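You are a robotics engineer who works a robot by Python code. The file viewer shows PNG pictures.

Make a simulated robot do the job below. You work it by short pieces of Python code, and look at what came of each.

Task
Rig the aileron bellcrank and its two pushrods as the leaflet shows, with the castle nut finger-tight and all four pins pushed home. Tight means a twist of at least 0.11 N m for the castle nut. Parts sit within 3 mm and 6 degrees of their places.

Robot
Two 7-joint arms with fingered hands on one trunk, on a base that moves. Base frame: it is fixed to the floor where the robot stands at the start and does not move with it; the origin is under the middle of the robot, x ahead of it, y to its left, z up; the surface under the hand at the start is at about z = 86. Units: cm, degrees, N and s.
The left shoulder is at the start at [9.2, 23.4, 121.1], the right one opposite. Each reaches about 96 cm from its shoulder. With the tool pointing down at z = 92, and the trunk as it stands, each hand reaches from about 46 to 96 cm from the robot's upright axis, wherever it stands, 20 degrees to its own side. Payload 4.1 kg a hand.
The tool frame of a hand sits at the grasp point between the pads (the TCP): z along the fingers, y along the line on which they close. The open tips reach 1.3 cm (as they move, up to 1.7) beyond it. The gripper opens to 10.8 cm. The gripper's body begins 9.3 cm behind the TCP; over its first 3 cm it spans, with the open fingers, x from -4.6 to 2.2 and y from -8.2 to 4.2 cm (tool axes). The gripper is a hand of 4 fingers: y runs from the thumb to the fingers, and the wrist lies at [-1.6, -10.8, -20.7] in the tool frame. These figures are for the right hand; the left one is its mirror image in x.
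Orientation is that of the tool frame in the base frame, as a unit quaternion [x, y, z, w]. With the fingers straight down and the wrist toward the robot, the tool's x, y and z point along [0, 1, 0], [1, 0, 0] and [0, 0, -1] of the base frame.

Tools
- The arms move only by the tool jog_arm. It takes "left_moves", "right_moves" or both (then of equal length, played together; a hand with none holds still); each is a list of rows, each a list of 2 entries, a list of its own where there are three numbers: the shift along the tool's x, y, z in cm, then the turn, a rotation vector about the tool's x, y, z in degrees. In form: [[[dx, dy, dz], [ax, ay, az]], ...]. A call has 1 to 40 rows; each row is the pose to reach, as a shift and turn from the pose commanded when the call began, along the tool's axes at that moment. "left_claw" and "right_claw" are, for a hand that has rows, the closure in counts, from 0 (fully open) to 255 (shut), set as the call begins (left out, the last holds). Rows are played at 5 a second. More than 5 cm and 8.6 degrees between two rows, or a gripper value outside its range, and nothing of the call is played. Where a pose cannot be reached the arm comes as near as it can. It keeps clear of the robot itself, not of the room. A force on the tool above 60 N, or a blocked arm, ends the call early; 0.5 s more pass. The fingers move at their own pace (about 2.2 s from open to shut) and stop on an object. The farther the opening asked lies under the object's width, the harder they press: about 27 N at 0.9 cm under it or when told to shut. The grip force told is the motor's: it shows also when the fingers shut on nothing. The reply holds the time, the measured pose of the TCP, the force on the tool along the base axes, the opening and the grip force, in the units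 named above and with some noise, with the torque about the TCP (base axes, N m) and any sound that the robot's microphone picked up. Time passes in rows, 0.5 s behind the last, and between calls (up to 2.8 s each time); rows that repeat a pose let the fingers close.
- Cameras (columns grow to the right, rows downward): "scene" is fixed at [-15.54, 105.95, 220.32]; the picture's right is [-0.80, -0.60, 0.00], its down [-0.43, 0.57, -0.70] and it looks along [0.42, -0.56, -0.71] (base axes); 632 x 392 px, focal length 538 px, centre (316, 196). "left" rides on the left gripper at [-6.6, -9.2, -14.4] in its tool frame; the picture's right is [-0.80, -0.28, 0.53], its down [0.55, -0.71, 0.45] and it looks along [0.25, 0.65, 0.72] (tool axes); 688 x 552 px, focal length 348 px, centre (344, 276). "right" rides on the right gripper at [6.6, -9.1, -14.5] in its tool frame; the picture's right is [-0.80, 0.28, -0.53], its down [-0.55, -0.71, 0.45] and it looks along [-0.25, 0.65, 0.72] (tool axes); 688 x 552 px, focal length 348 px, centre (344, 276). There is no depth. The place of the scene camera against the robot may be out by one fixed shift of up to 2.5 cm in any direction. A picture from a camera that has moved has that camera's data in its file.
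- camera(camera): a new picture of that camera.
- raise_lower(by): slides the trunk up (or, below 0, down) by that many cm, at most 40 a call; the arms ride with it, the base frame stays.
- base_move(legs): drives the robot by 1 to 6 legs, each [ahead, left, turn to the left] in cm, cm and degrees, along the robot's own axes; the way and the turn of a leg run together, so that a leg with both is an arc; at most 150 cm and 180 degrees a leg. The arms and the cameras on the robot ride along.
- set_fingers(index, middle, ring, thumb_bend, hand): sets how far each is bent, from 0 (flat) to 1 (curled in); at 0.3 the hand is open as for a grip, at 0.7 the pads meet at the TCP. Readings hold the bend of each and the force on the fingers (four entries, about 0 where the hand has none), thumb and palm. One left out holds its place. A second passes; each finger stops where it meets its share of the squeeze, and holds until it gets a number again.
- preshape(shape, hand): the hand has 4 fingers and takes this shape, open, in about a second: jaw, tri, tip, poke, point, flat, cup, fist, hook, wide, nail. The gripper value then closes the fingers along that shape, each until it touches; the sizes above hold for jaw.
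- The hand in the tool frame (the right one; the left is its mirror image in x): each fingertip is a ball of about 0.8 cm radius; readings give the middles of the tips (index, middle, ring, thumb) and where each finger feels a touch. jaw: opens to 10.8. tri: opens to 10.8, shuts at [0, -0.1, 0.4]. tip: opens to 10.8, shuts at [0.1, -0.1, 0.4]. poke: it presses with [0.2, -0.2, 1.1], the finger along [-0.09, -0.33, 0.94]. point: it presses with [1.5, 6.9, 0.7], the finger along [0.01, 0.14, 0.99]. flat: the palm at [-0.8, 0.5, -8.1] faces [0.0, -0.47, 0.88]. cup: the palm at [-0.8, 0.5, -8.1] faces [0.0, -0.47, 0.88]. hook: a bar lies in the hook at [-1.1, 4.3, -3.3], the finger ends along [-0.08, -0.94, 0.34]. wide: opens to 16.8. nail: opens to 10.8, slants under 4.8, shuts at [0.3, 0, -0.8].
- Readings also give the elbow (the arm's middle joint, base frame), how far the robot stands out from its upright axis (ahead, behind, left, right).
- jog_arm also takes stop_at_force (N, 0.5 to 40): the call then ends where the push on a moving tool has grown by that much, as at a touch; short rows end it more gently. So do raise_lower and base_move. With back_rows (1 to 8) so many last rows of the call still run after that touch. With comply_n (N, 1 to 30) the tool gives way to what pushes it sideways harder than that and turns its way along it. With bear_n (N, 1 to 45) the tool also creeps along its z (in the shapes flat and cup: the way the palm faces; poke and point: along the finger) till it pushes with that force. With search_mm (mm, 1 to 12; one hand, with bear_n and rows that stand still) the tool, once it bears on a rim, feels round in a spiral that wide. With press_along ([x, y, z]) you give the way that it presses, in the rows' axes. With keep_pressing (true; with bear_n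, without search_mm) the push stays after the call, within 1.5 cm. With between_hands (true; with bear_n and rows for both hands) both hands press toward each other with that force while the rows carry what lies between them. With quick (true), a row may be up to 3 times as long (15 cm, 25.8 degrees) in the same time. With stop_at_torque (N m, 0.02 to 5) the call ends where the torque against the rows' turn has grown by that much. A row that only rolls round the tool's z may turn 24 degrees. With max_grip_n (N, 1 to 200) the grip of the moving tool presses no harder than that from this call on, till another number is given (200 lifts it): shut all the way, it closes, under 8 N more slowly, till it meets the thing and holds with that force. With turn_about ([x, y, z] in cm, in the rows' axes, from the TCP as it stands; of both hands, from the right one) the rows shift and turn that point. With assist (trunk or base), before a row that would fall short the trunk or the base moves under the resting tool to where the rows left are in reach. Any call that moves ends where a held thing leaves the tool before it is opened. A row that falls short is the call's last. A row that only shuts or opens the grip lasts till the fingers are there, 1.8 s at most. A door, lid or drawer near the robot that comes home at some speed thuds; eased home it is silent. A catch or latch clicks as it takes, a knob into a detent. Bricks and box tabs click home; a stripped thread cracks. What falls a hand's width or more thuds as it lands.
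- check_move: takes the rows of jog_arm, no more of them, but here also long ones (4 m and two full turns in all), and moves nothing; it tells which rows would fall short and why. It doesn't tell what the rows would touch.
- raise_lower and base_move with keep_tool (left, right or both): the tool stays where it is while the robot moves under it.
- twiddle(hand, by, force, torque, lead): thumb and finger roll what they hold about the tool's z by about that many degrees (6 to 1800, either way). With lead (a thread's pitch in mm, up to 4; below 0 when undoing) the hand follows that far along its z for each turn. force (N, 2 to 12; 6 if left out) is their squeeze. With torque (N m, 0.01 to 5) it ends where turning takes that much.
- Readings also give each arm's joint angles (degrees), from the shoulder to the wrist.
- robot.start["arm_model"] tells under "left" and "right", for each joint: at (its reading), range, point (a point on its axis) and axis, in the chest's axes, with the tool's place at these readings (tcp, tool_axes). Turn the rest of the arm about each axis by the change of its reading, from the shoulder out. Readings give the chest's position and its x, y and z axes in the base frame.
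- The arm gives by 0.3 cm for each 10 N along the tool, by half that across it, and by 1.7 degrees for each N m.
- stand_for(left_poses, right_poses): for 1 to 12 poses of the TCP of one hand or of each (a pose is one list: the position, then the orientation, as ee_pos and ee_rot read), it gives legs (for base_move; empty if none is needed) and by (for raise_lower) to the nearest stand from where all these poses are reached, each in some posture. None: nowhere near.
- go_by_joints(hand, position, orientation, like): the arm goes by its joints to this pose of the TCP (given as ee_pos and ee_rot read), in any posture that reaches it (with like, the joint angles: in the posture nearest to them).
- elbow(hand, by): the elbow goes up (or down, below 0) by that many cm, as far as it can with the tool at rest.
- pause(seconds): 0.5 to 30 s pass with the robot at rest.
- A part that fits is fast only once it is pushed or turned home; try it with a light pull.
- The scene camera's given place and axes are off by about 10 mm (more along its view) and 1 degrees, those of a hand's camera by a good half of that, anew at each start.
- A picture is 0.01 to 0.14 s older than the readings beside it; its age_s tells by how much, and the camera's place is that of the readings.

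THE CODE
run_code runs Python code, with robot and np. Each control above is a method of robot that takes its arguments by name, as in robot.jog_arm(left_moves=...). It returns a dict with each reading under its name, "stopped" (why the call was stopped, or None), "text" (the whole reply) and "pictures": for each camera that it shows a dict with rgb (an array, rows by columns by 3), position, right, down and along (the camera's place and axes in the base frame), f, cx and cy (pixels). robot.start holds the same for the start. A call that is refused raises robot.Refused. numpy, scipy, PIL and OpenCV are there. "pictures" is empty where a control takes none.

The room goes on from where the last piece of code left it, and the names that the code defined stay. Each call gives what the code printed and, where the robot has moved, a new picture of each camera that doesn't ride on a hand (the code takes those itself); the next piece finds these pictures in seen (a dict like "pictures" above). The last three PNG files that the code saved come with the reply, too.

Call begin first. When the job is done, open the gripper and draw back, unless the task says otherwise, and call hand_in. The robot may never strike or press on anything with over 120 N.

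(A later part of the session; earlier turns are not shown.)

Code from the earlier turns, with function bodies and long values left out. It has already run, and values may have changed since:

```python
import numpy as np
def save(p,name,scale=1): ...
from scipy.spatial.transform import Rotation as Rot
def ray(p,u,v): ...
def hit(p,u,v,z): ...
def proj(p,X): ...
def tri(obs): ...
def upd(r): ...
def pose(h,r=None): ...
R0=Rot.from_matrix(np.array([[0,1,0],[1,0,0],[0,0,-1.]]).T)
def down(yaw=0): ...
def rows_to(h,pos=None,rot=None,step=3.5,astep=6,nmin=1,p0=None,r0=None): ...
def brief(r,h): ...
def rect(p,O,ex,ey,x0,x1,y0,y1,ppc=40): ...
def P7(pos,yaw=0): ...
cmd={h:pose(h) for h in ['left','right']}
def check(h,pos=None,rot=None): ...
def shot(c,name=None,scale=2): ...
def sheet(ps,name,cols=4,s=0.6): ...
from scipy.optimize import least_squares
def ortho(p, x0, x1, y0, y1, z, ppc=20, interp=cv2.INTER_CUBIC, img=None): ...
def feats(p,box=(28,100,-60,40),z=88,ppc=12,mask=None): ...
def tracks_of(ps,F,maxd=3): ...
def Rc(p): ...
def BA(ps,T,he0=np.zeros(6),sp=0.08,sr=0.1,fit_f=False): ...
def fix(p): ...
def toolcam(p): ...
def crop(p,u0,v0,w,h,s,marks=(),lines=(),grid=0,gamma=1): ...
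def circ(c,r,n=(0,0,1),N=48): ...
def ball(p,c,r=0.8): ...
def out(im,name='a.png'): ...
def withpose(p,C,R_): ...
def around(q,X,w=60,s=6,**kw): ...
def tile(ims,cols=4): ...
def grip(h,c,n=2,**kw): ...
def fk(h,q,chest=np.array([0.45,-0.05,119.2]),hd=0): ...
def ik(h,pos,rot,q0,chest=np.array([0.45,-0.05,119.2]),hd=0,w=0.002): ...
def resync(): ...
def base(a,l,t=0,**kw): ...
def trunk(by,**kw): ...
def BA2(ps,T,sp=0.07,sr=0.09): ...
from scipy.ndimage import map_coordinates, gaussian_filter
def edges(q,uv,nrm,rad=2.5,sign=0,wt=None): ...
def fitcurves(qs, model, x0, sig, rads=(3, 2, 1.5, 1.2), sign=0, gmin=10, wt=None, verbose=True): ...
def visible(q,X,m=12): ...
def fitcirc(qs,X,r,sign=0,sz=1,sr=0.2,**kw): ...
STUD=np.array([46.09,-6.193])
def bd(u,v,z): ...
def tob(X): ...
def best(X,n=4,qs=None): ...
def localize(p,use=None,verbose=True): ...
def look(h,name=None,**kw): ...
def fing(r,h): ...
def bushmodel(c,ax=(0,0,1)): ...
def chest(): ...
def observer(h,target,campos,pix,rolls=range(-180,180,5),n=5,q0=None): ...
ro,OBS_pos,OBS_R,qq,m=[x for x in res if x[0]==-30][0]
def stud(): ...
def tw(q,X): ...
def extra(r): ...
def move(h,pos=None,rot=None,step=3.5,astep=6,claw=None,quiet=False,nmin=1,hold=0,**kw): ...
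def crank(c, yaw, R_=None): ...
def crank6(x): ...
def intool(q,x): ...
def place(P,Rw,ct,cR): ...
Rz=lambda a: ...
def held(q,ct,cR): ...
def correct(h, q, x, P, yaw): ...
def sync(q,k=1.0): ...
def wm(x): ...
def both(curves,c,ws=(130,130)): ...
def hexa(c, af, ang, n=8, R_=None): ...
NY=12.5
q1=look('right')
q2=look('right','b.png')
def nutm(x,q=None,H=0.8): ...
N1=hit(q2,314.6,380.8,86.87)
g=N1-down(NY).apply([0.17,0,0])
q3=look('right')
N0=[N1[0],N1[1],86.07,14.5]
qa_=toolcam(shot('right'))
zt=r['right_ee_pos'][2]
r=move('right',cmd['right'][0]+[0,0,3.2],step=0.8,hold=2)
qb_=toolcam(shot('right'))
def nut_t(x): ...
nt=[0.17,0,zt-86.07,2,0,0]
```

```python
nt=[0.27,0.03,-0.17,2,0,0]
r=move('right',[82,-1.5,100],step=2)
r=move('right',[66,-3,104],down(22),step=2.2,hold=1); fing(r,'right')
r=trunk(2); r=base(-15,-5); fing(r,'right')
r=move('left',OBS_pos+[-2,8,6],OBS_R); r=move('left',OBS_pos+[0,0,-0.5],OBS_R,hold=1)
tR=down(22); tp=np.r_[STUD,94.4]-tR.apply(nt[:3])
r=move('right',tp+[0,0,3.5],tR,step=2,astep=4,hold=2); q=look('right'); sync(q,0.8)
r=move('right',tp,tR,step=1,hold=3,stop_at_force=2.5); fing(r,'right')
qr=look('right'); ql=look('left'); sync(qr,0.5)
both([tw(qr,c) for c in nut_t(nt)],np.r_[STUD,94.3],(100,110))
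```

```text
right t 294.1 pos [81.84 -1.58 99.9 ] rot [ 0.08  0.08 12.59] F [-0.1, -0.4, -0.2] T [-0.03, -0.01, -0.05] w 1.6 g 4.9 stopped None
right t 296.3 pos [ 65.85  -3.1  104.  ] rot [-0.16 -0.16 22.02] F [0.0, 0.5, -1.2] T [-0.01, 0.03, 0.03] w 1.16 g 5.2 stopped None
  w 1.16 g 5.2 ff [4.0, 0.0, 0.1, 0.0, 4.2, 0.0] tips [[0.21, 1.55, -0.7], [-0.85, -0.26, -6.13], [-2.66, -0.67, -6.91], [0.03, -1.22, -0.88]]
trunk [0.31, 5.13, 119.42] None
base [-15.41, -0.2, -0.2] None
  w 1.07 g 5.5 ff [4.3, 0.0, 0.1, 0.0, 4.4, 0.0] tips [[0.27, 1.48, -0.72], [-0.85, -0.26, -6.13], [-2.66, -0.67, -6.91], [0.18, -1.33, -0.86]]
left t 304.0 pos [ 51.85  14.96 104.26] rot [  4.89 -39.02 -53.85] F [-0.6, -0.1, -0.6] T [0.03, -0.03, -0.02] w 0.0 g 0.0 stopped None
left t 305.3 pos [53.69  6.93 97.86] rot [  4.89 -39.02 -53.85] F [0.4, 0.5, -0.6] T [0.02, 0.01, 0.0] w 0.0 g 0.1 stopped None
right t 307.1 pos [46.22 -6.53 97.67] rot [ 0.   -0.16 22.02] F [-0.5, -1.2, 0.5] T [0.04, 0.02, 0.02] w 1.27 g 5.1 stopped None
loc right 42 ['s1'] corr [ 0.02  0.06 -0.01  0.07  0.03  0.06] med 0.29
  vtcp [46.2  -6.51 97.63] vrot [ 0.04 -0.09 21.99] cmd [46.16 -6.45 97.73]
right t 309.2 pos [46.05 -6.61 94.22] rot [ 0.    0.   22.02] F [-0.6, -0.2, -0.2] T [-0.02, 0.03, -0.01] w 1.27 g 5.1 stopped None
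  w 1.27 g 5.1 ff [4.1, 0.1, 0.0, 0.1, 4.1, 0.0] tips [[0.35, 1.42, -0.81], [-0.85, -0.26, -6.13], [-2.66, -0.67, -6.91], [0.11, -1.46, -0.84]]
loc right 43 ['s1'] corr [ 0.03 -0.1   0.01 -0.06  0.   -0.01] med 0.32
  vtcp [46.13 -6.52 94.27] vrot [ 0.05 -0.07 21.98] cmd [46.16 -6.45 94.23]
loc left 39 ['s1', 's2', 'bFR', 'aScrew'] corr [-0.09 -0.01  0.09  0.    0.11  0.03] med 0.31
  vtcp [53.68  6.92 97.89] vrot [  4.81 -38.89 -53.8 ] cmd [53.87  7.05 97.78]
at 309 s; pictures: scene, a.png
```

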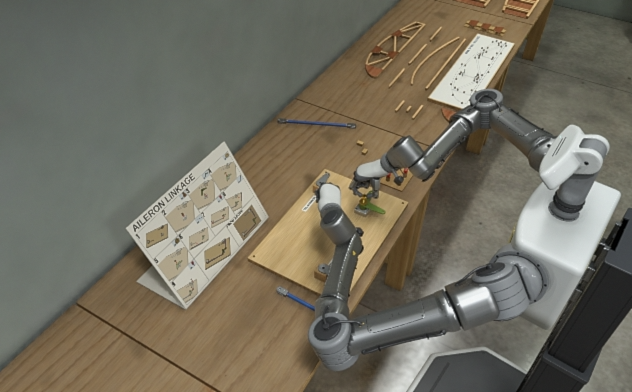

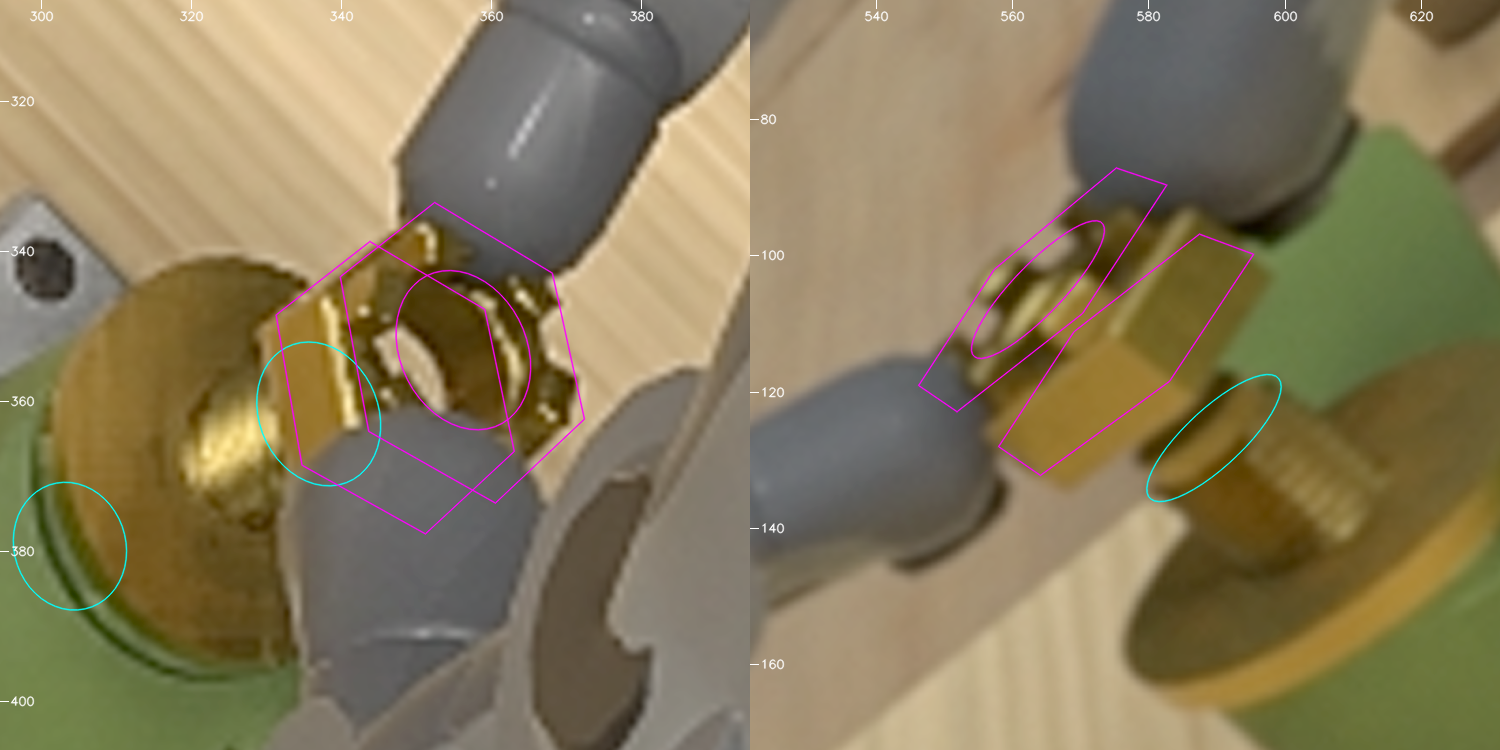

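```python
def hv(x,k,top):
    R_=Rot.from_rotvec([x[4],x[5],0],degrees=True); a=np.radians(x[3]+30+60*k)
    return np.array(x[:3])+R_.apply([np.cos(a)*x[7]/np.sqrt(3),np.sin(a)*x[7]/np.sqrt(3),x[6]*top])
x0=np.r_[tw(qr,nt[:3])-[0,0,0.2],24,0,0,0.8,1.7]
for k in range(6): print(k,proj(ql,hv(x0,k,0)),proj(ql,hv(x0,k,1)),proj(qr,hv(x0,k,0)),proj(qr,hv(x0,k,1)))
out(tile([crop(qr,320,325,60,60,12,gamma=0.7,grid=5),crop(ql,548,85,60,60,12,gamma=0.7,grid=5)],2))
```

```text
0 [567.16 134.56] [554.96 125.27] [341.72 339.98] [350.21 334.83]
1 [586.22 120.89] [573.49 110.99] [329.26 349.72] [337.66 344.7 ]
2 [598.51 102.28] [585.81  92.19] [332.65 369.61] [341.39 365.16]
3 [590.41  99.22] [578.25  89.58] [349.01 378.67] [358.19 374.6 ]
4 [571.91 113.41] [560.22 104.35] [360.83 367.73] [370.03 363.46]
5 [560.89 130.23] [549.18 121.33] [356.97 348.91] [365.82 344.13]
at 309 s; pictures: a.png
```

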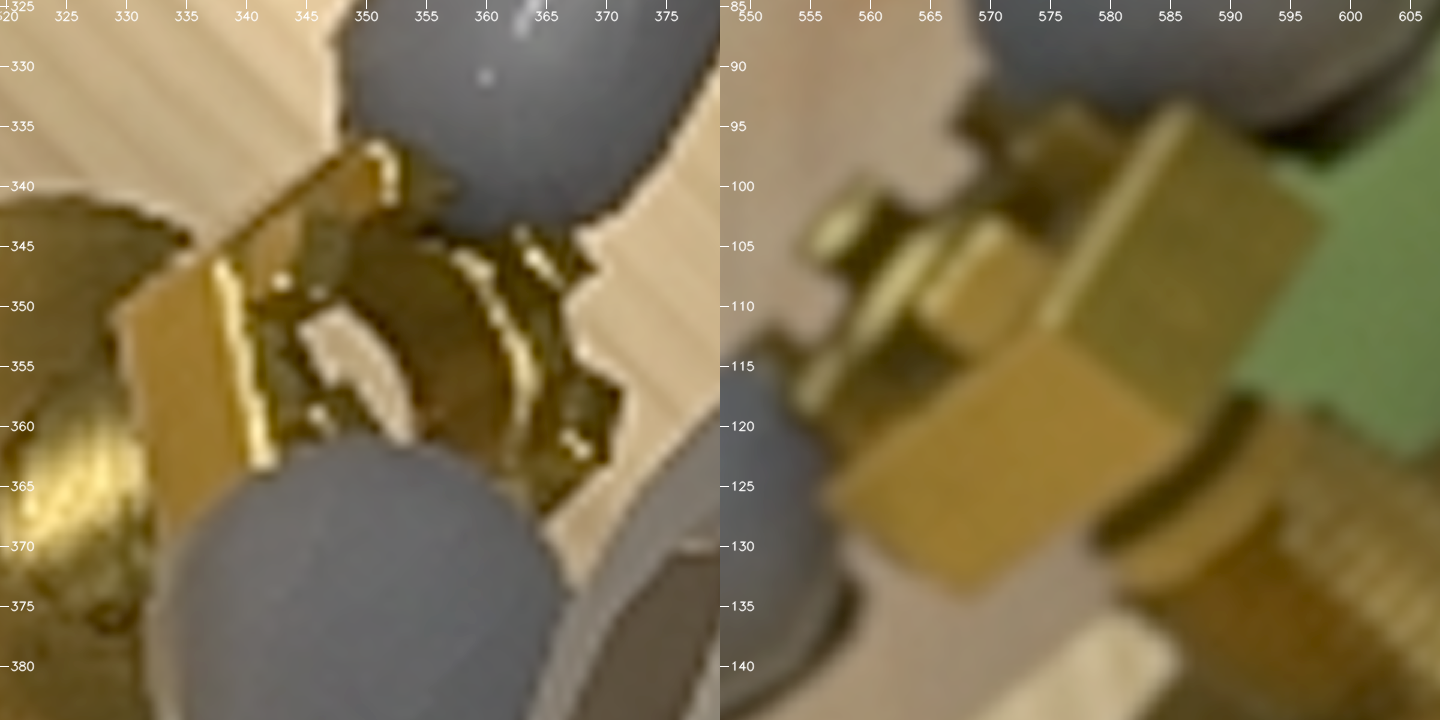

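```python
obs=[(ql,0,0,568.2,134.8),(ql,1,0,586.6,121.3),(ql,2,0,598.4,102.8),(ql,0,1,555.7,125.5),(ql,1,1,574.3,111.6),(ql,2,1,585.9,92.6),(qr,1,0,328.7,350.3),(qr,1,1,337.8,345.4),(qr,0,1,350.3,335.8)]
s=least_squares(lambda x:np.r_[np.concatenate([proj(q,hv(x,k,t))-[u,v] for q,k,t,u,v in obs])/0.4,(x[6]-0.8)/0.03,(x[7]-1.7)/0.02],x0); xn=s.x; print(xn,s.fun*0.4)
nt[:3]=qr['vrot'].inv().apply(xn[:3]-qr['vtcp']); print(nt)
# stud top, direct check in the left view
st=fitcurves([ql],lambda x,q:[np.linspace(np.r_[x,92.7],np.r_[x,93.4],12)+sg*0.5*np.cross([0,0,1],(np.r_[x,93]-q['position'])/np.linalg.norm((np.r_[x,93]-q['position'])[:2])) for sg in (1,-1)],STUD,[.05,.05]); print(st)
```

```text
[46.06 -6.28 94.2  24.04 -0.03  0.5   0.8   1.69] [-0.18  0.02  0.19 -0.11  0.46 -0.08  0.01  0.15 -0.35 -0.16  0.14  0.18  0.59  0.09 -0.05 -0.09 -0.24 -0.23 -0.   -0.29]
[np.float64(0.24686497799472412), np.float64(0.025133960027534256), np.float64(0.0779910416250858), 2, 0, 0]
fit [46.107, -6.202] med 0.61 n 15
[46.11 -6.2 ]
at 309 s; pictures: none, as the robot has not moved
```

```python
r=move('right',cmd['right'][0]+[0.04,0.085,-0.25],hold=2)
r=move('right',cmd['right'][0]-[0,0,0.9],step=0.05,hold=2,stop_at_force=2); fing(r,'right')
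qr=look('right'); ql=look('left')
both([tw(qr,c) for c in nut_t(nt)],np.r_[STUD,93.8],(100,100))
print(tw(qr,nt[:3]))
```

```text
right t 310.0 pos [46.12 -6.42 94.15] rot [ 0.    0.   22.02] F [0.0, -0.2, -0.1] T [0.0, 0.0, 0.01] w 1.27 g 5.5 stopped None
right t 313.4 pos [46.07 -6.51 93.49] rot [ 0.    0.   22.02] F [-0.8, -0.3, 0.3] T [-0.01, 0.0, -0.01] w 1.24 g 4.8 stopped stopped in row 14 (right hand): the force on the tool changed by as much as was asked; the commanded pose now lies on the row's line, as far along as the tool got
  w 1.24 g 4.8 ff [3.6, 0.1, 0.0, 0.0, 4.3, 0.1] tips [[0.24, 1.38, -0.81], [-0.85, -0.26, -6.13], [-2.66, -0.67, -6.91], [0.11, -1.46, -0.84]]
loc right 36 ['s1'] corr [-0.    0.02 -0.01  0.1   0.01 -0.01] med 0.42
  vtcp [46.17 -6.44 93.47] vrot [ 0.04 -0.05 22.03] cmd [46.19 -6.4  93.34]
loc left 39 ['s1', 's2', 'bFR', 'aScrew'] corr [-0.09 -0.03  0.08  0.02  0.08  0.05] med 0.35
  vtcp [53.67  6.91 97.89] vrot [  4.84 -38.91 -53.79] cmd [53.87  7.05 97.78]
[46.11 -6.2  93.39]
at 313 s; pictures: scene, a.png
```

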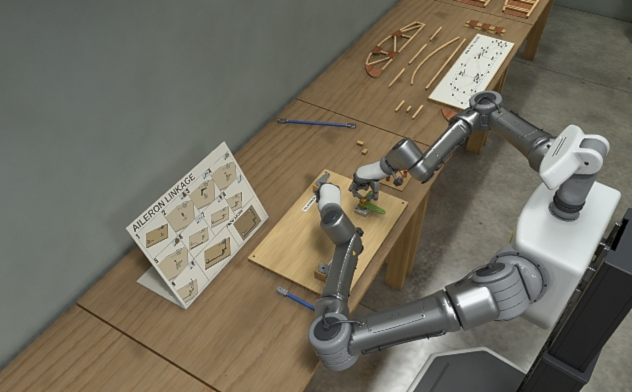

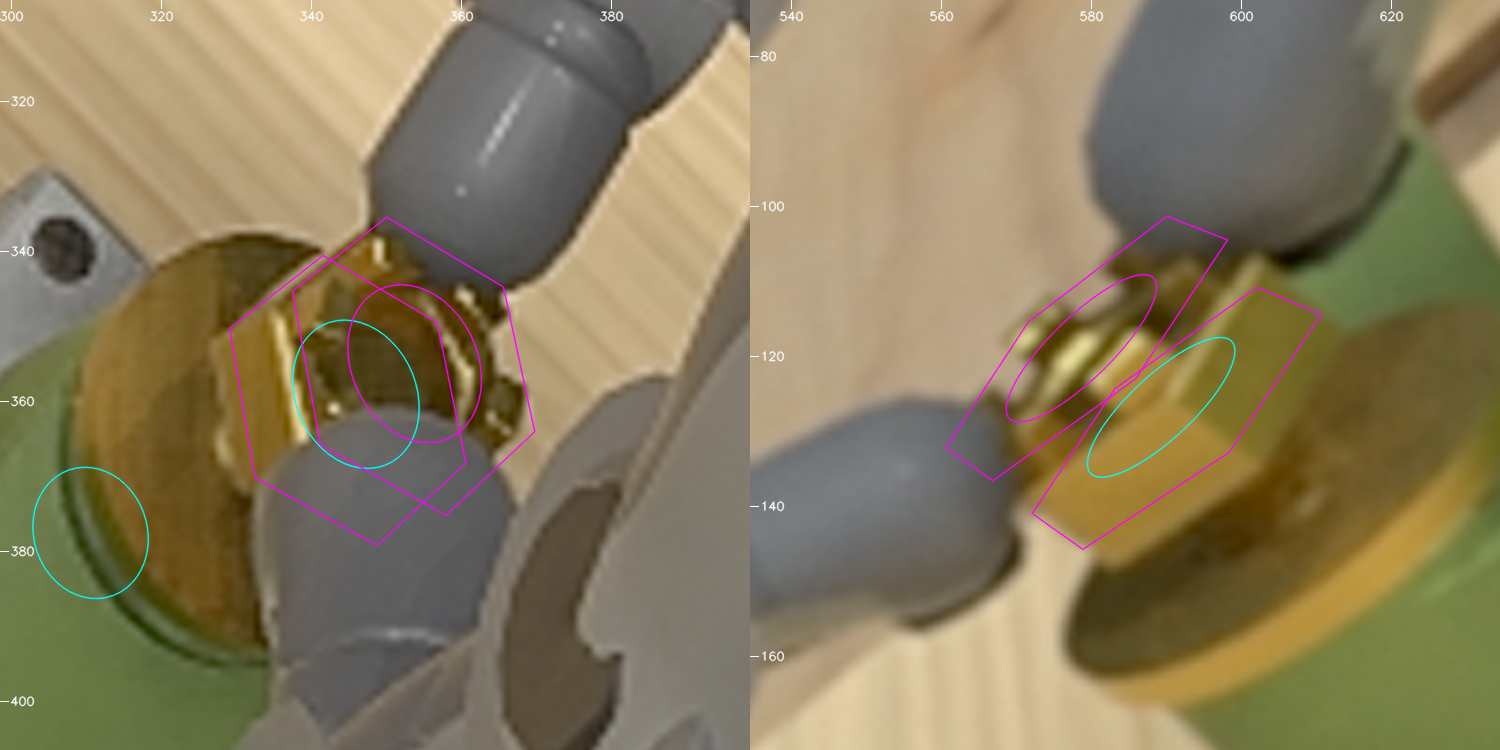

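```python
r=grip('right',200,3,max_grip_n=12); fing(r,'right')
r=move('right',cmd['right'][0]+[0,0,-0.3],nmin=2,hold=2,stop_at_force=3)
qa_=look('left')
r=upd(robot.twiddle(hand='right',by=360,force=5,torque=0.08,lead=1.5)); brief(r,'right'); fing(r,'right'); extra(r)
qr=look('right'); ql=look('left')
def nutw(z,a): return nutm([STUD[0],STUD[1],z,a])
out(tile([around(q,np.r_[STUD,93.3],w,520/w,gamma=0.7,grid=20,lines=[proj(q,circ(np.r_[STUD,z],0.98)) for z in (93.18,)]) for q,w in [(qa_,100),(ql,100),(qr,100)]],3))
```

```text
w 2.34 g 0.2 ff [0.1, 0.1, 0.0, 0.1, 0.0, 0.1] tips [[0.26, 1.84, -0.68], [-0.9, -0.37, -5.15], [-2.73, -0.85, -5.99], [-0.01, -1.93, -0.86]]
right t 316.3 pos [46.28 -6.5  93.06] rot [ 0.    0.   22.02] F [0.5, 0.7, 0.1] T [0.02, 0.04, -0.07] w 2.34 g 0.1 stopped None
loc left 32 ['s1', 'bFR', 'aScrew'] corr [-0.1  -0.04  0.06  0.05  0.04  0.04] med 0.29
  vtcp [53.68  6.9  97.88] vrot [  4.89 -38.94 -53.81] cmd [53.87  7.05 97.78]
right t 358.9 pos [46.17 -6.35 93.4 ] rot [-0.16  0.   21.19] F [0.4, 0.5, -0.2] T [0.02, 0.0, -0.03] w 5.8 g 0.0 stopped None
  w 5.8 g 0.0 ff [0.1, 0.0, 0.0, 0.0, 0.0, 0.0] tips [[0.01, 3.69, -0.22], [-1.01, -0.41, -5.08], [-2.73, -0.85, -5.99], [-0.25, -3.7, -0.47]]
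['fingers rolled: 360.0', 'strokes: 4']
loc right 37 ['s1'] corr [-0.05 -0.07  0.03  0.   -0.    0.1 ] med 0.4
  vtcp [46.09 -6.25 93.43] vrot [-0.15  0.06 21.07] cmd [46.19 -6.4  93.04]
loc left 31 ['s1', 'bFR', 'aScrew'] corr [-0.1  -0.04  0.06  0.05  0.03  0.05] med 0.35
  vtcp [53.68  6.9  97.88] vrot [  4.9  -38.95 -53.8 ] cmd [53.87  7.05 97.78]
at 359 s; pictures: scene, a.png
```

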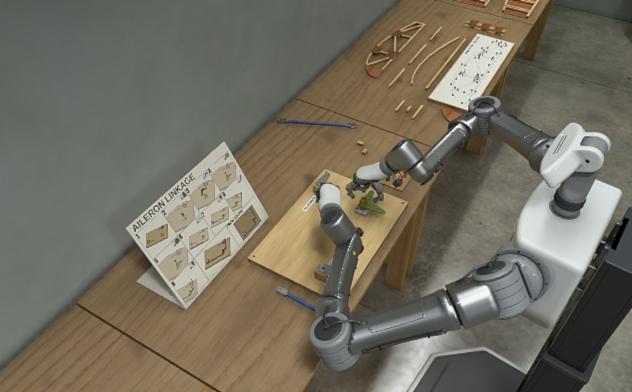

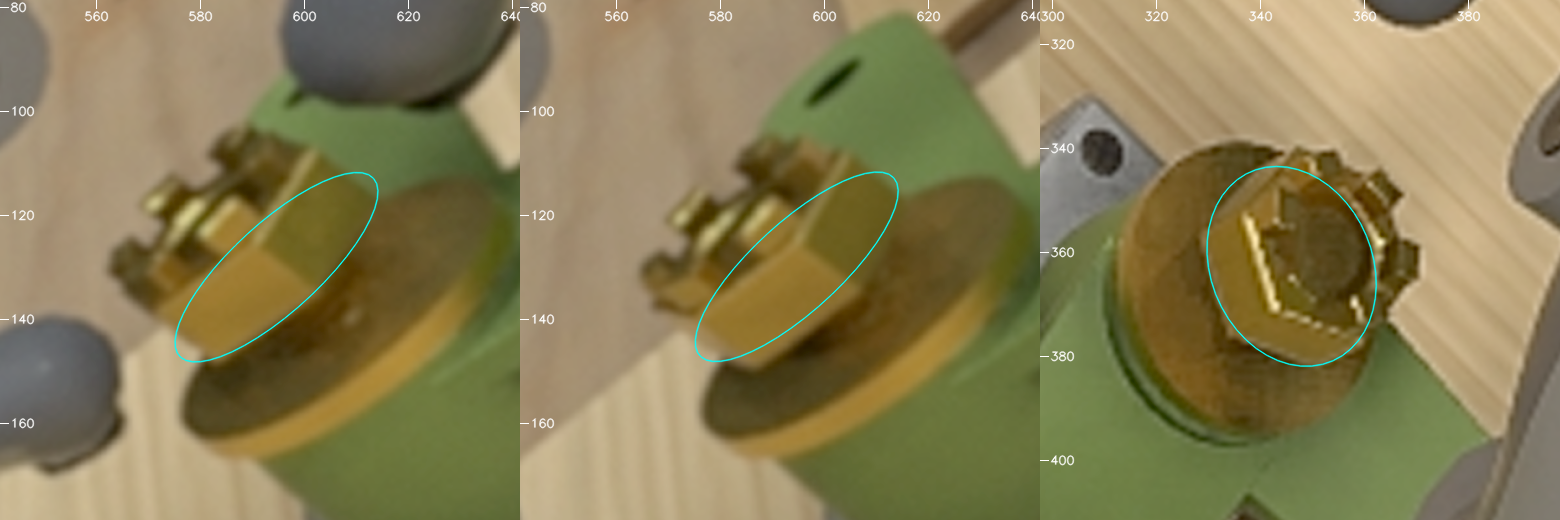

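```python
cmd['right']=(qr['vtcp'].copy(),qr['vrot'])
r=move('left',OBS_pos+[-3,7,1.5],OBS_R,hold=1)
r=grip('right',195,4,max_grip_n=12); fing(r,'right')
tR=down(22); tp=np.r_[STUD,92.95]-tR.apply([0.18,0,0])
r=move('right',tp,tR,nmin=3,hold=2,stop_at_force=3)
qa_=look('left'); q=look('right')
r=upd(robot.twiddle(hand='right',by=1080,force=5,torque=0.08,lead=1.5)); brief(r,'right'); fing(r,'right'); extra(r)
qr=look('right'); ql=look('left')
out(tile([around(q,np.r_[STUD,93.0],w,520/w,gamma=0.7,grid=20,lines=[proj(q,circ(np.r_[STUD,z],0.98)) for z in (92.45,)]) for q,w in [(qa_,70),(ql,70),(qr,100)]],3))
```

```text
left t 360.1 pos [50.62 14.   99.89] rot [  4.8  -38.92 -53.75] F [-0.3, -0.6, -0.2] T [-0.01, 0.02, 0.01] w 0.0 g 0.2 stopped None
  w 2.64 g 0.1 ff [0.0, 0.0, 0.0, 0.1, 0.0, 0.0] tips [[0.21, 1.98, -0.84], [-1.07, -0.5, -4.98], [-2.66, -0.84, -5.94], [-0.06, -2.06, -0.94]]
right t 363.0 pos [46.12 -6.32 93.04] rot [ 0.   -0.33 21.92] F [0.3, -0.1, -0.2] T [0.0, 0.0, 0.01] w 2.64 g 0.1 stopped None
loc left 29 ['s1', 's2', 'bFR', 'aScrew'] corr [ 0.06  0.08 -0.02  0.02 -0.02  0.13] med 0.2
  vtcp [50.61 13.95 99.89] vrot [  5.   -38.93 -53.7 ] cmd [50.87 14.05 99.78]
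loc right 48 ['s1'] corr [-0.04  0.    0.06  0.03 -0.06  0.06] med 0.34
  vtcp [46.19 -6.36 92.96] vrot [ 0.05 -0.33 21.9 ] cmd [46.16 -6.36 92.95]
right t 426.6 pos [46.03 -6.33 93.7 ] rot [ -0.34   1.18 -57.48] F [0.2, -0.1, 0.6] T [0.0, 0.02, 0.04] w 8.73 g 0.0 stopped None
  w 8.73 g 0.0 ff [0.1, 0.1, 0.1, 0.1, 0.0, 0.1] tips [[-0.05, 5.23, 0.4], [-1.04, -0.45, -5.17], [-2.72, -0.72, -6.05], [-0.64, -5.23, 0.26]]
['fingers rolled: 620.0', 'strokes: 4']
loc right 37 ['s1', 'aScrew'] corr [-0.01  0.09 -0.05  0.02 -0.04 -0.01] med 0.29
  vtcp [45.93 -6.37 93.61] vrot [ -0.33   1.22 -57.32] cmd [46.16 -6.36 92.95]
loc left 27 ['s1', 'bFR', 'aScrew'] corr [ 0.06  0.09 -0.01  0.01 -0.01  0.13] med 0.32
  vtcp [50.61 14.01 99.88] vrot [  4.97 -38.94 -53.69] cmd [50.87 14.05 99.78]
at 427 s; pictures: scene, a.png
```

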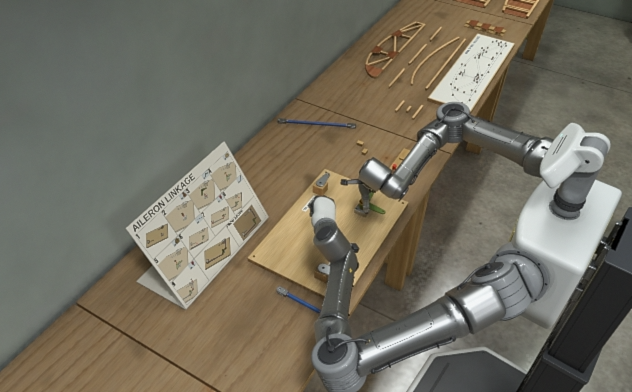

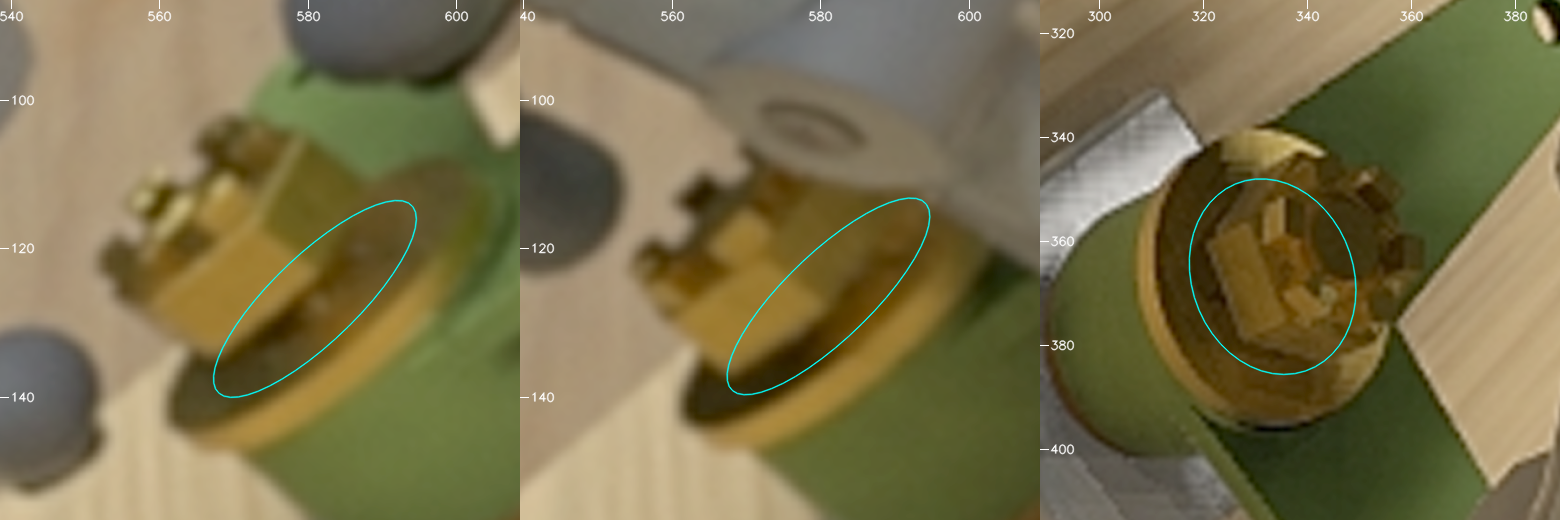

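```python
cmd['right']=(qr['vtcp'].copy(),qr['vrot'])
r=move('right',[46.1,-6.3,97],nmin=2)
r=move('right',[46.1,-6.3,97],down(22),claw=190,hold=2); fing(r,'right')
qr=look('right'); ql=look('left'); sync(qr,0.7)
def nutvis(x,q):
    # visible side edges of the hex body
    cs=[]; xx=np.r_[STUD+x[2:4],x[0],x[1],0,0,0.8,1.7]
    for k in range(6):
        a=np.radians(x[1]+60+60*k); n=np.array([np.cos(a),np.sin(a),0]); A,B_=hv(xx,k,0),hv(xx,k+1,0)
        d=q['position']-(A+B_)/2; d/=np.linalg.norm(d)
        if n@d>0.15:
            up=np.array([0,0,0.8])
            cs+=[np.linspace(A,B_,8),np.linspace(A+up,B_+up,8),np.linspace(A,A+up,6),np.linspace(B_,B_+up,6)]
    return cs
def score(qs,x):
    s=0;n=0
    for q in qs:
        im=q.setdefault('_f',gaussian_filter(q['rgb'].astype(float),(0.5,0.5,0)))
        for c in nutvis(x,q):
            u=proj(q,c); t=u[-1]-u[0]; t/=np.linalg.norm(t); nr=np.array([-t[1],t[0]]); u=(u[1:]+u[:-1])/2
            f=lambda P:np.stack([map_coordinates(im[...,k],[P[:,1],P[:,0]],order=1) for k in range(3)],-1)
            s+=np.sqrt(np.linalg.norm((f(u+0.8*nr)-f(u-0.8*nr)).mean(0)))*len(u); n+=len(u)
    return s/n
def fitnut(qs,z0,z1):
    best_=max(((score(qs,np.array([z,a,0,0])),z,a) for z in np.arange(z0,z1,0.05) for a in np.arange(0,60,3)))
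    x=fitcurves(qs,nutvis,[best_[1],best_[2],0,0],[.1,5,.02,.02],rads=(1.5,1.2),gmin=6)
    out(tile([around(q,np.r_[STUD,93.0],70,10,gamma=0.7,grid=10,lines=[proj(q,c) for c in nutvis(x,q)]) for q in qs],2))
    return x
xn=fitnut([qr,ql],92.35,93.1)
```

```text
right t 427.4 pos [46.16 -6.34 97.  ] rot [ -0.34   1.18 -57.48] F [-0.1, 0.1, -0.1] T [0.02, 0.03, 0.0] w 8.73 g 0.0 stopped None
right t 430.7 pos [46.27 -6.31 97.1 ] rot [-0.08  0.08 21.92] F [0.5, 0.0, -0.1] T [0.03, 0.0, 0.0] w 2.64 g 0.1 stopped None
  w 2.64 g 0.1 ff [0.1, 0.0, 0.1, 0.0, 0.0, 0.0] tips [[0.2, 2.17, -0.68], [-0.92, -0.41, -5.09], [-2.72, -0.72, -6.05], [-0.01, -2.24, -0.9]]
loc right 60 ['s1'] corr [-0.01  0.03 -0.01 -0.03  0.04  0.08] med 0.35
  vtcp [46.29 -6.35 97.01] vrot [ 0.07  0.09 21.95] cmd [46.1 -6.3 97. ]
loc left 28 ['s1', 'bFR', 'aScrew'] corr [ 0.04  0.07  0.    0.02 -0.    0.14] med 0.24
  vtcp [50.59 13.96 99.9 ] vrot [  5.   -38.92 -53.69] cmd [50.87 14.05 99.78]
fit [92.809, 21.078, 0.013, 0.018] med 0.21 n 84
at 431 s; pictures: scene, a.png
```

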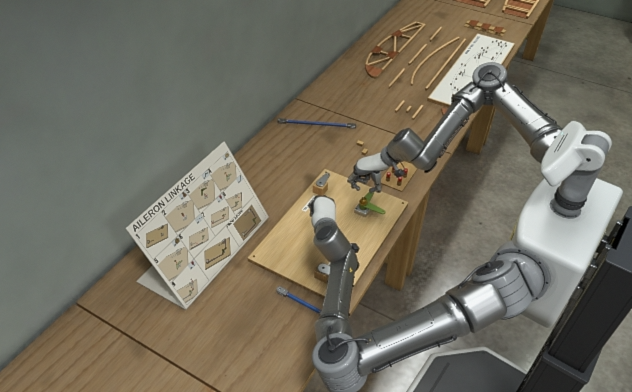

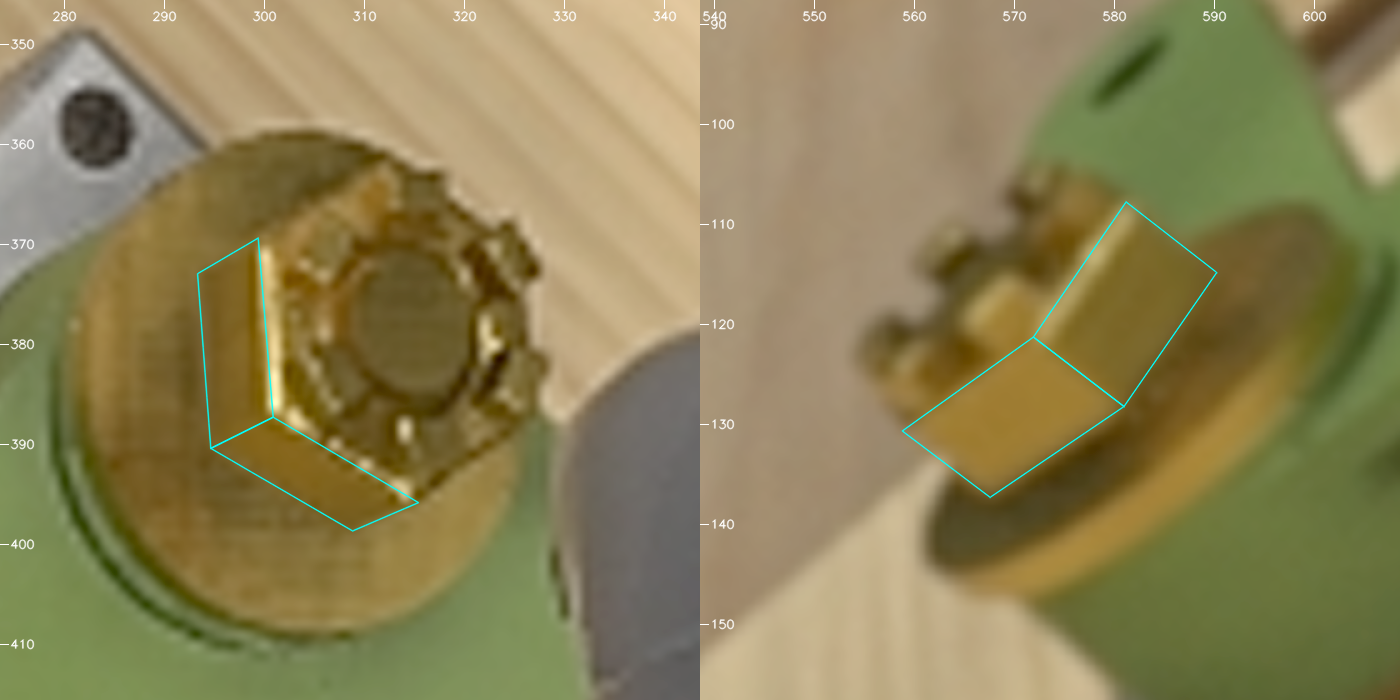

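```python
r=upd(robot.preshape(shape='tip',hand='right')); r=grip('right',185,4,max_grip_n=8); fing(r,'right')
NA=21.0  # nut flat direction
TT=np.array([0.08,0,0])
def nutpose(yaw,z): 
    R_=down(yaw-1.5); return np.r_[STUD,z]-R_.apply(TT),R_
def arc(y0,y1,z0,z1,dstep,hold=1,**kw):
    p0,r0=cmd['right']; n=int(np.ceil(abs(y1-y0)/dstep)); rows=[]
    for i in range(1,n+1):
        p,R_=nutpose(y0+(y1-y0)*i/n,z0+(z1-z0)*i/n)
        rows.append([r0.inv().apply(p-p0).tolist(),(r0.inv()*R_).as_rotvec(degrees=True).tolist()])
    rows+=[rows[-1]]*hold
    r=upd(robot.jog_arm(right_moves=rows,**kw))
    if r['stopped']:
        pm,rm=pose('right',r); yy=np.degrees(np.arctan2(*rm.apply([0,1,0])[[1,0]]))+1.5
        cmd['right']=nutpose(yy,z0+(z1-z0)*np.clip((yy-y0)/(y1-y0),0,1))
    else: cmd['right']=(p,R_)
    brief(r,'right'); extra(r)
    return r
p,R_=nutpose(NA+120,96); print(check('right',p,R_))
r=move('right',p,R_,astep=8,hold=2); q=look('right'); sync(q,0.7); print(r['right_joint angles'])
r=move('right',*nutpose(NA+120,93.85),step=0.5,hold=2,stop_at_force=2.5)
q=look('right'); ql=look('left'); sync(q,0.7)
out(tile([around(k,np.r_[STUD,93.0],110,6,gamma=0.7,grid=10,lines=[proj(k,c) for c in nutvis(xn,k)]) for k in (q,ql)],2))
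```

```text
w 3.1 g 0.0 ff [0.0, 0.0, 0.1, 0.0, 0.0, 0.0] tips [[0.03, 2.24, 0.38], [-0.92, -0.41, -5.09], [-2.72, -0.72, -6.05], [-0.13, -2.26, 0.26]]
True
right t 438.3 pos [46.03 -6.16 95.96] rot [  0.11  -0.32 139.39] F [0.7, -0.4, 0.2] T [0.02, 0.0, 0.0] w 3.1 g 0.0 stopped None
loc right 8 ['s2', 'bNR'] corr [ 0.02 -0.01 -0.01 -0.04  0.02 -0.05] med 2.89
  vtcp [46.13 -6.03 96.02] vrot [  0.19  -0.28 139.24] cmd [46.14 -6.13 96.  ]
[85.1, 39.3, -77.9, 80.4, 130.0, -80.6, -86.7]
right t 439.8 pos [46.17 -6.23 93.89] rot [ -0.32   0.32 139.54] F [0.8, -0.7, 0.7] T [-0.03, -0.03, -0.01] w 3.1 g 0.0 stopped None
loc right 6 ['s2', 'bNR'] corr [-0.02  0.02  0.05 -0.07  0.12 -0.15] med 0.64
  vtcp [46.13 -6.08 93.81] vrot [ -0.27   0.32 139.28] cmd [46.14 -6.13 93.85]
loc left 23 ['s1', 's2', 'bFR', 'aScrew'] corr [ 0.05  0.08 -0.01  0.04 -0.02  0.14] med 0.28
  vtcp [50.6  13.99 99.9 ] vrot [  5.01 -38.94 -53.7 ] cmd [50.87 14.05 99.78]
at 440 s; pictures: scene, a.png
```

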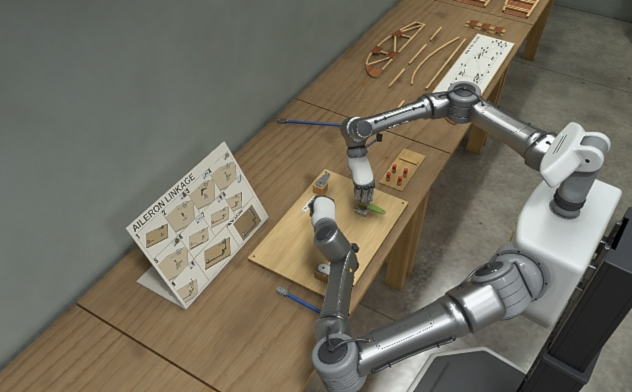

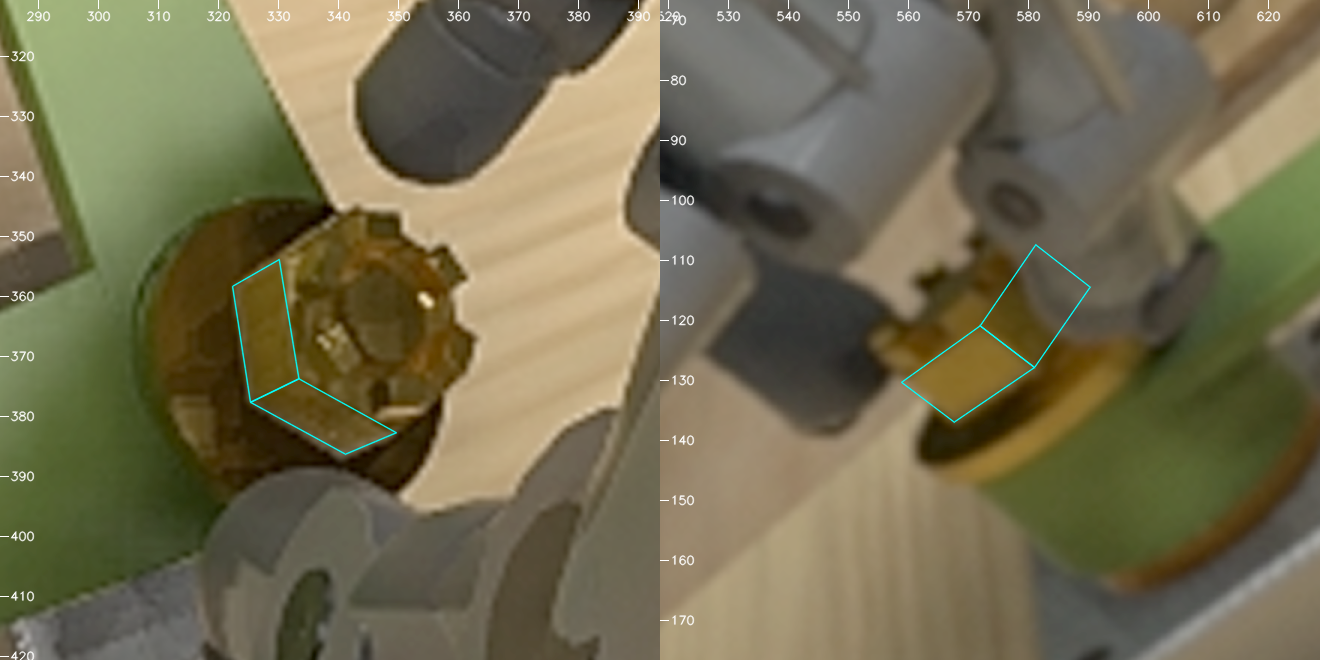

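```python
def stroke(z,ang=120,tq=0.12,dstep=8,F=8):
    r=grip('right',255,5,max_grip_n=F); print('closed',r['right_grip_width'],r['right_finger forces'],r['right_ft_force'],r['right_wrist_torque'])
    r=arc(NA+120,NA+120-ang,z,z-0.04,dstep,stop_at_torque=tq); fing(r,'right')
    return r
r=stroke(93.85)
qr=look('right'); ql=look('left')
r=grip('right',185,3)
qr2=look('right'); ql2=look('left')
xn=fitnut([qr2,ql2],92.35,93.0)
out(tile([around(k,np.r_[STUD,93.0],110,6,gamma=0.7,grid=10) for k in (qr,ql)],2),'b.png')
```

```text
closed 1.39 [7.4, 0.2, 0.0, 0.0, 6.6, 0.0] [-1.1, 1.1, -0.1] [-0.01, 0.0, 0.0]
right t 445.4 pos [46.13 -6.28 93.9 ] rot [ 0.08 -0.08 19.63] F [1.4, 2.6, 2.0] T [0.05, 0.01, 0.01] w 1.4 g 7.7 stopped None
[]
  w 1.4 g 7.7 ff [8.1, 0.0, 0.0, 0.0, 5.9, 0.0] tips [[0.11, 1.36, 0.39], [-0.88, -0.16, -6.29], [-2.8, -0.53, -7.13], [-0.01, -1.45, 0.3]]
loc right 52 ['s1'] corr [ 0.05 -0.02  0.1  -0.03 -0.03  0.11] med 0.28
  vtcp [46.16 -6.36 93.85] vrot [ 0.07 -0.08 19.79] cmd [46.12 -6.27 93.81]
loc left 25 ['s1', 's2', 'bFR', 'aScrew'] corr [ 0.05  0.07 -0.02  0.03 -0.02  0.16] med 0.25
  vtcp [50.6  14.   99.88] vrot [  5.   -38.94 -53.67] cmd [50.87 14.05 99.78]
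loc right 52 ['s1'] corr [ 0.03 -0.07  0.06 -0.01  0.   -0.01] med 0.35
  vtcp [46.12 -6.42 93.77] vrot [ 0.05  0.   19.75] cmd [46.12 -6.27 93.81]
loc left 28 ['s1', 's2', 'bFR', 'aScrew'] corr [ 0.05  0.07 -0.01  0.04 -0.02  0.16] med 0.26
  vtcp [50.6  13.95 99.89] vrot [  5.03 -38.92 -53.68] cmd [50.87 14.05 99.78]
fit [92.767, 24.743, -0.009, 0.021] med 0.35 n 88
at 447 s; pictures: scene, a.png, b.png
```

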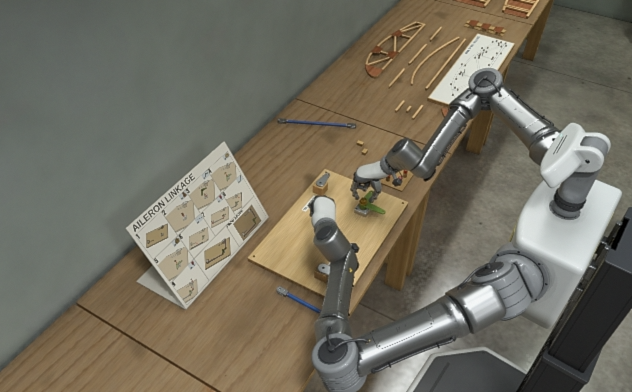

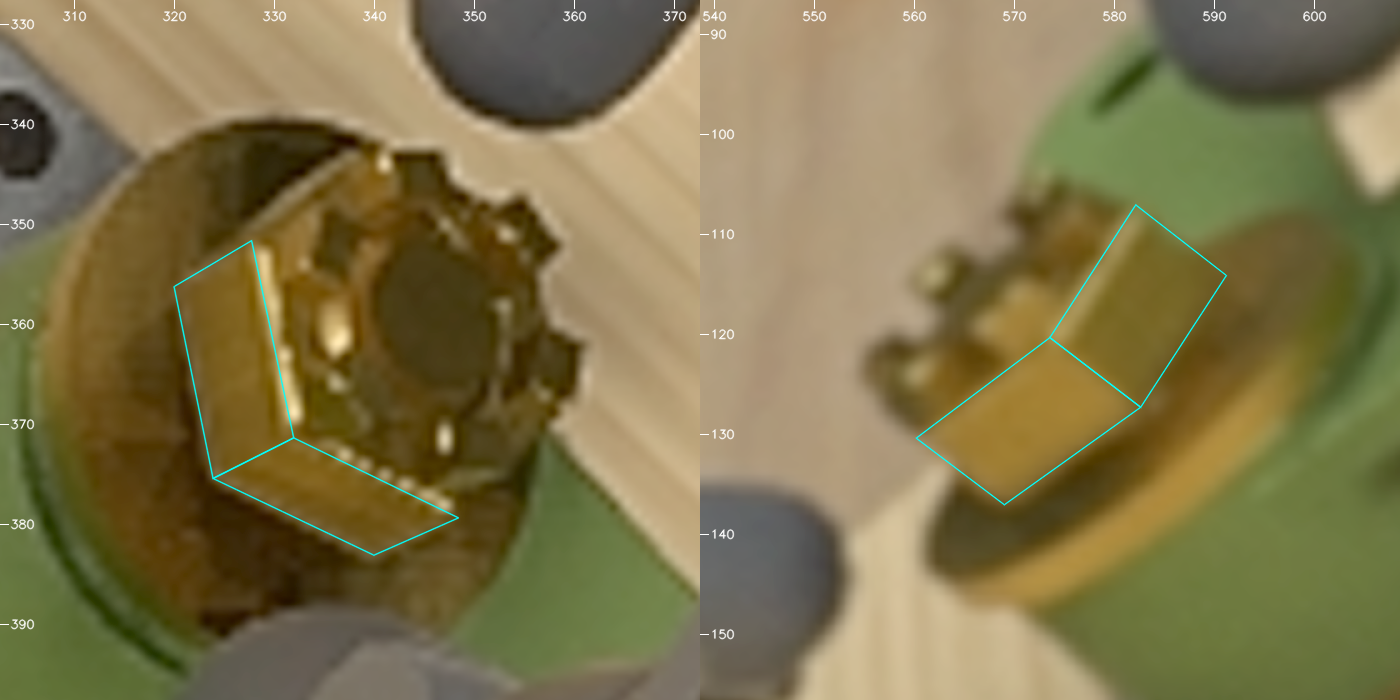

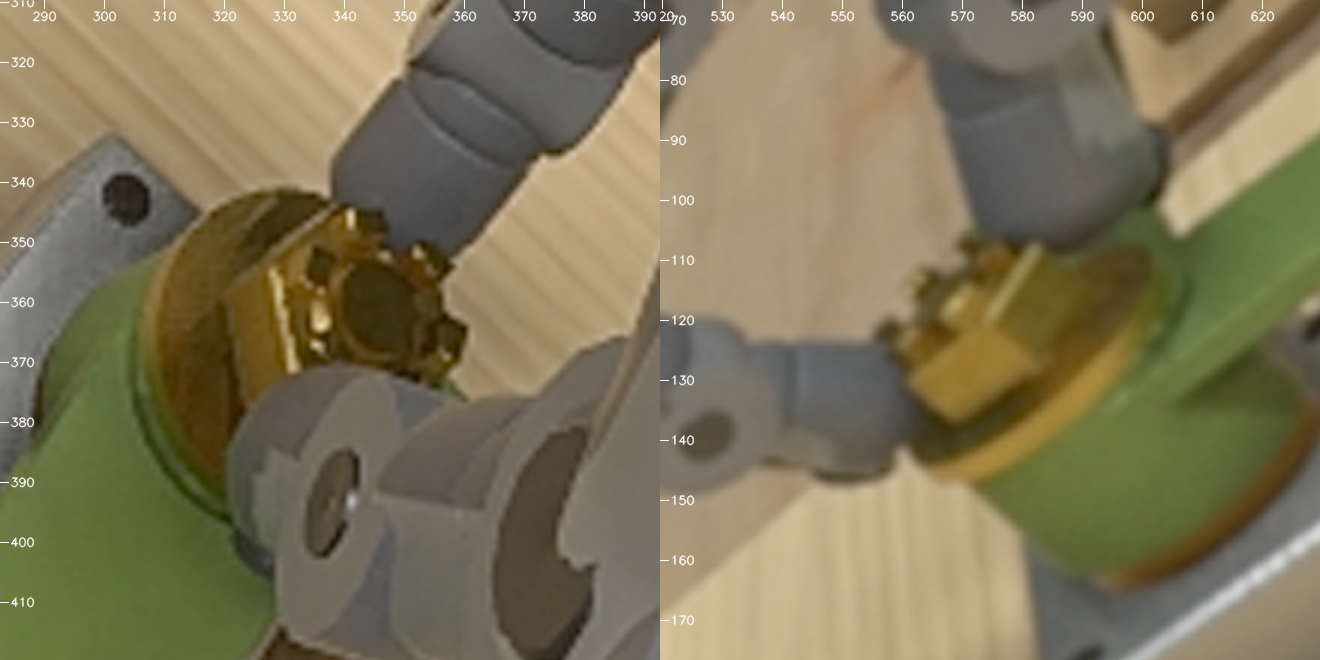

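```python
import io,contextlib
def quiet(f,*a,**k):
    with contextlib.redirect_stdout(io.StringIO()): return f(*a,**k)
def crankfit(qs,x0=None):
    x0=np.array([STUD[0]-0.05,STUD[1]-0.03,92.1,1,-1.5,6.4]) if x0 is None else x0
    def mod(x,q):
        R_=Rot.from_rotvec([x[3],x[4],0],degrees=True)*Rz(x[5]); cs=[]
        for c,a0 in [((-7,0,-0.2),180),((0,-6,-0.2),270)]:
            X=np.array(x[:3])+R_.apply(c)
            if visible(q,X,8): cs.append(np.array(x[:3])+R_.apply(circ(c,0.32,N=24)))
        return cs or [circ(q['position']-q['along'],0.1)]
    return fitcurves(qs,mod,x0,[.03,.03,.03,2,2,5],rads=(4,3,2,1.5))
z=93.81
for i in range(5):
    NA=xn[1]%60
    if NA>45: NA-=60
    r=quiet(move,'right',*nutpose(NA+120,z),astep=8,hold=1)
    r=stroke(z)
    st=r['stopped']
    r=grip('right',185,3)
    qr2=quiet(look,'right'); ql2=quiet(look,'left')
    xn=fitnut([qr2,ql2],92.35,92.9); CR=crankfit([qr2,ql2])
    z=max(93.72,z-0.04)
    if st or xn[0]<92.55: break
```

```text
closed 1.14 [7.3, 0.1, 0.0, 0.0, 7.0, 0.0] [-0.3, 1.3, 0.3] [0.0, 0.02, -0.04]
right t 457.0 pos [46.13 -6.2  93.73] rot [ 0.24 -0.24 23.26] F [0.6, 3.3, -0.4] T [-0.02, 0.0, 0.06] w 1.24 g 7.8 stopped None
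[]
  w 1.24 g 7.8 ff [8.8, 0.0, 0.0, 0.0, 6.8, 0.0] tips [[0.11, 1.42, 0.4], [-0.89, -0.19, -6.35], [-2.7, -0.43, -7.08], [0.04, -1.33, 0.26]]
fit [92.717, 28.967, 0.019, 0.008] med 0.34 n 84
fit [45.997, -6.209, 92.098, 1.019, -2.747, 6.716] med 0.14 n 48
closed 1.33 [7.7, 0.0, 0.1, 0.0, 7.0, 0.0] [-0.1, 0.7, 0.4] [0.03, 0.03, 0.01]
right t 468.7 pos [46.18 -6.33 93.75] rot [ 0.33  0.   27.48] F [1.5, 1.4, 0.4] T [0.05, 0.02, 0.0] w 1.33 g 7.8 stopped None
[]
  w 1.33 g 7.8 ff [8.3, 0.1, 0.0, 0.1, 6.1, 0.1] tips [[0.1, 1.39, 0.48], [-0.88, -0.27, -6.35], [-2.72, -0.49, -7.16], [0.0, -1.38, 0.29]]
Traceback (most recent call last):
  File "code65", line 23, in <module>
    xn=fitnut([qr2,ql2],92.35,92.9); CR=crankfit([qr2,ql2])
  File "code62", line 27, in fitnut
    x=fitcurves(qs,nutvis,[best_[1],best_[2],0,0],[.1,5,.02,.02],rads=(1.5,1.2),gmin=6)
  File "code21", line 29, in fitcurves
    s=least_squares(res,x,loss='cauchy',x_scale=np.minimum(sig,1)); x=s.x
  File "code21", line 28, in res
    def res(x): return np.concatenate([(((pr(x,q)[0]-e)*n).sum(1))[ok]/0.5 for q,(e,n,ok) in zip(qs,obs)]+[(x-x0)/sig])
                                          ~~~~~~~~~~^~
ValueError: operands could not be broadcast together with shapes (48,2) (72,2)
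at 471 s; pictures: scene, a.png
```

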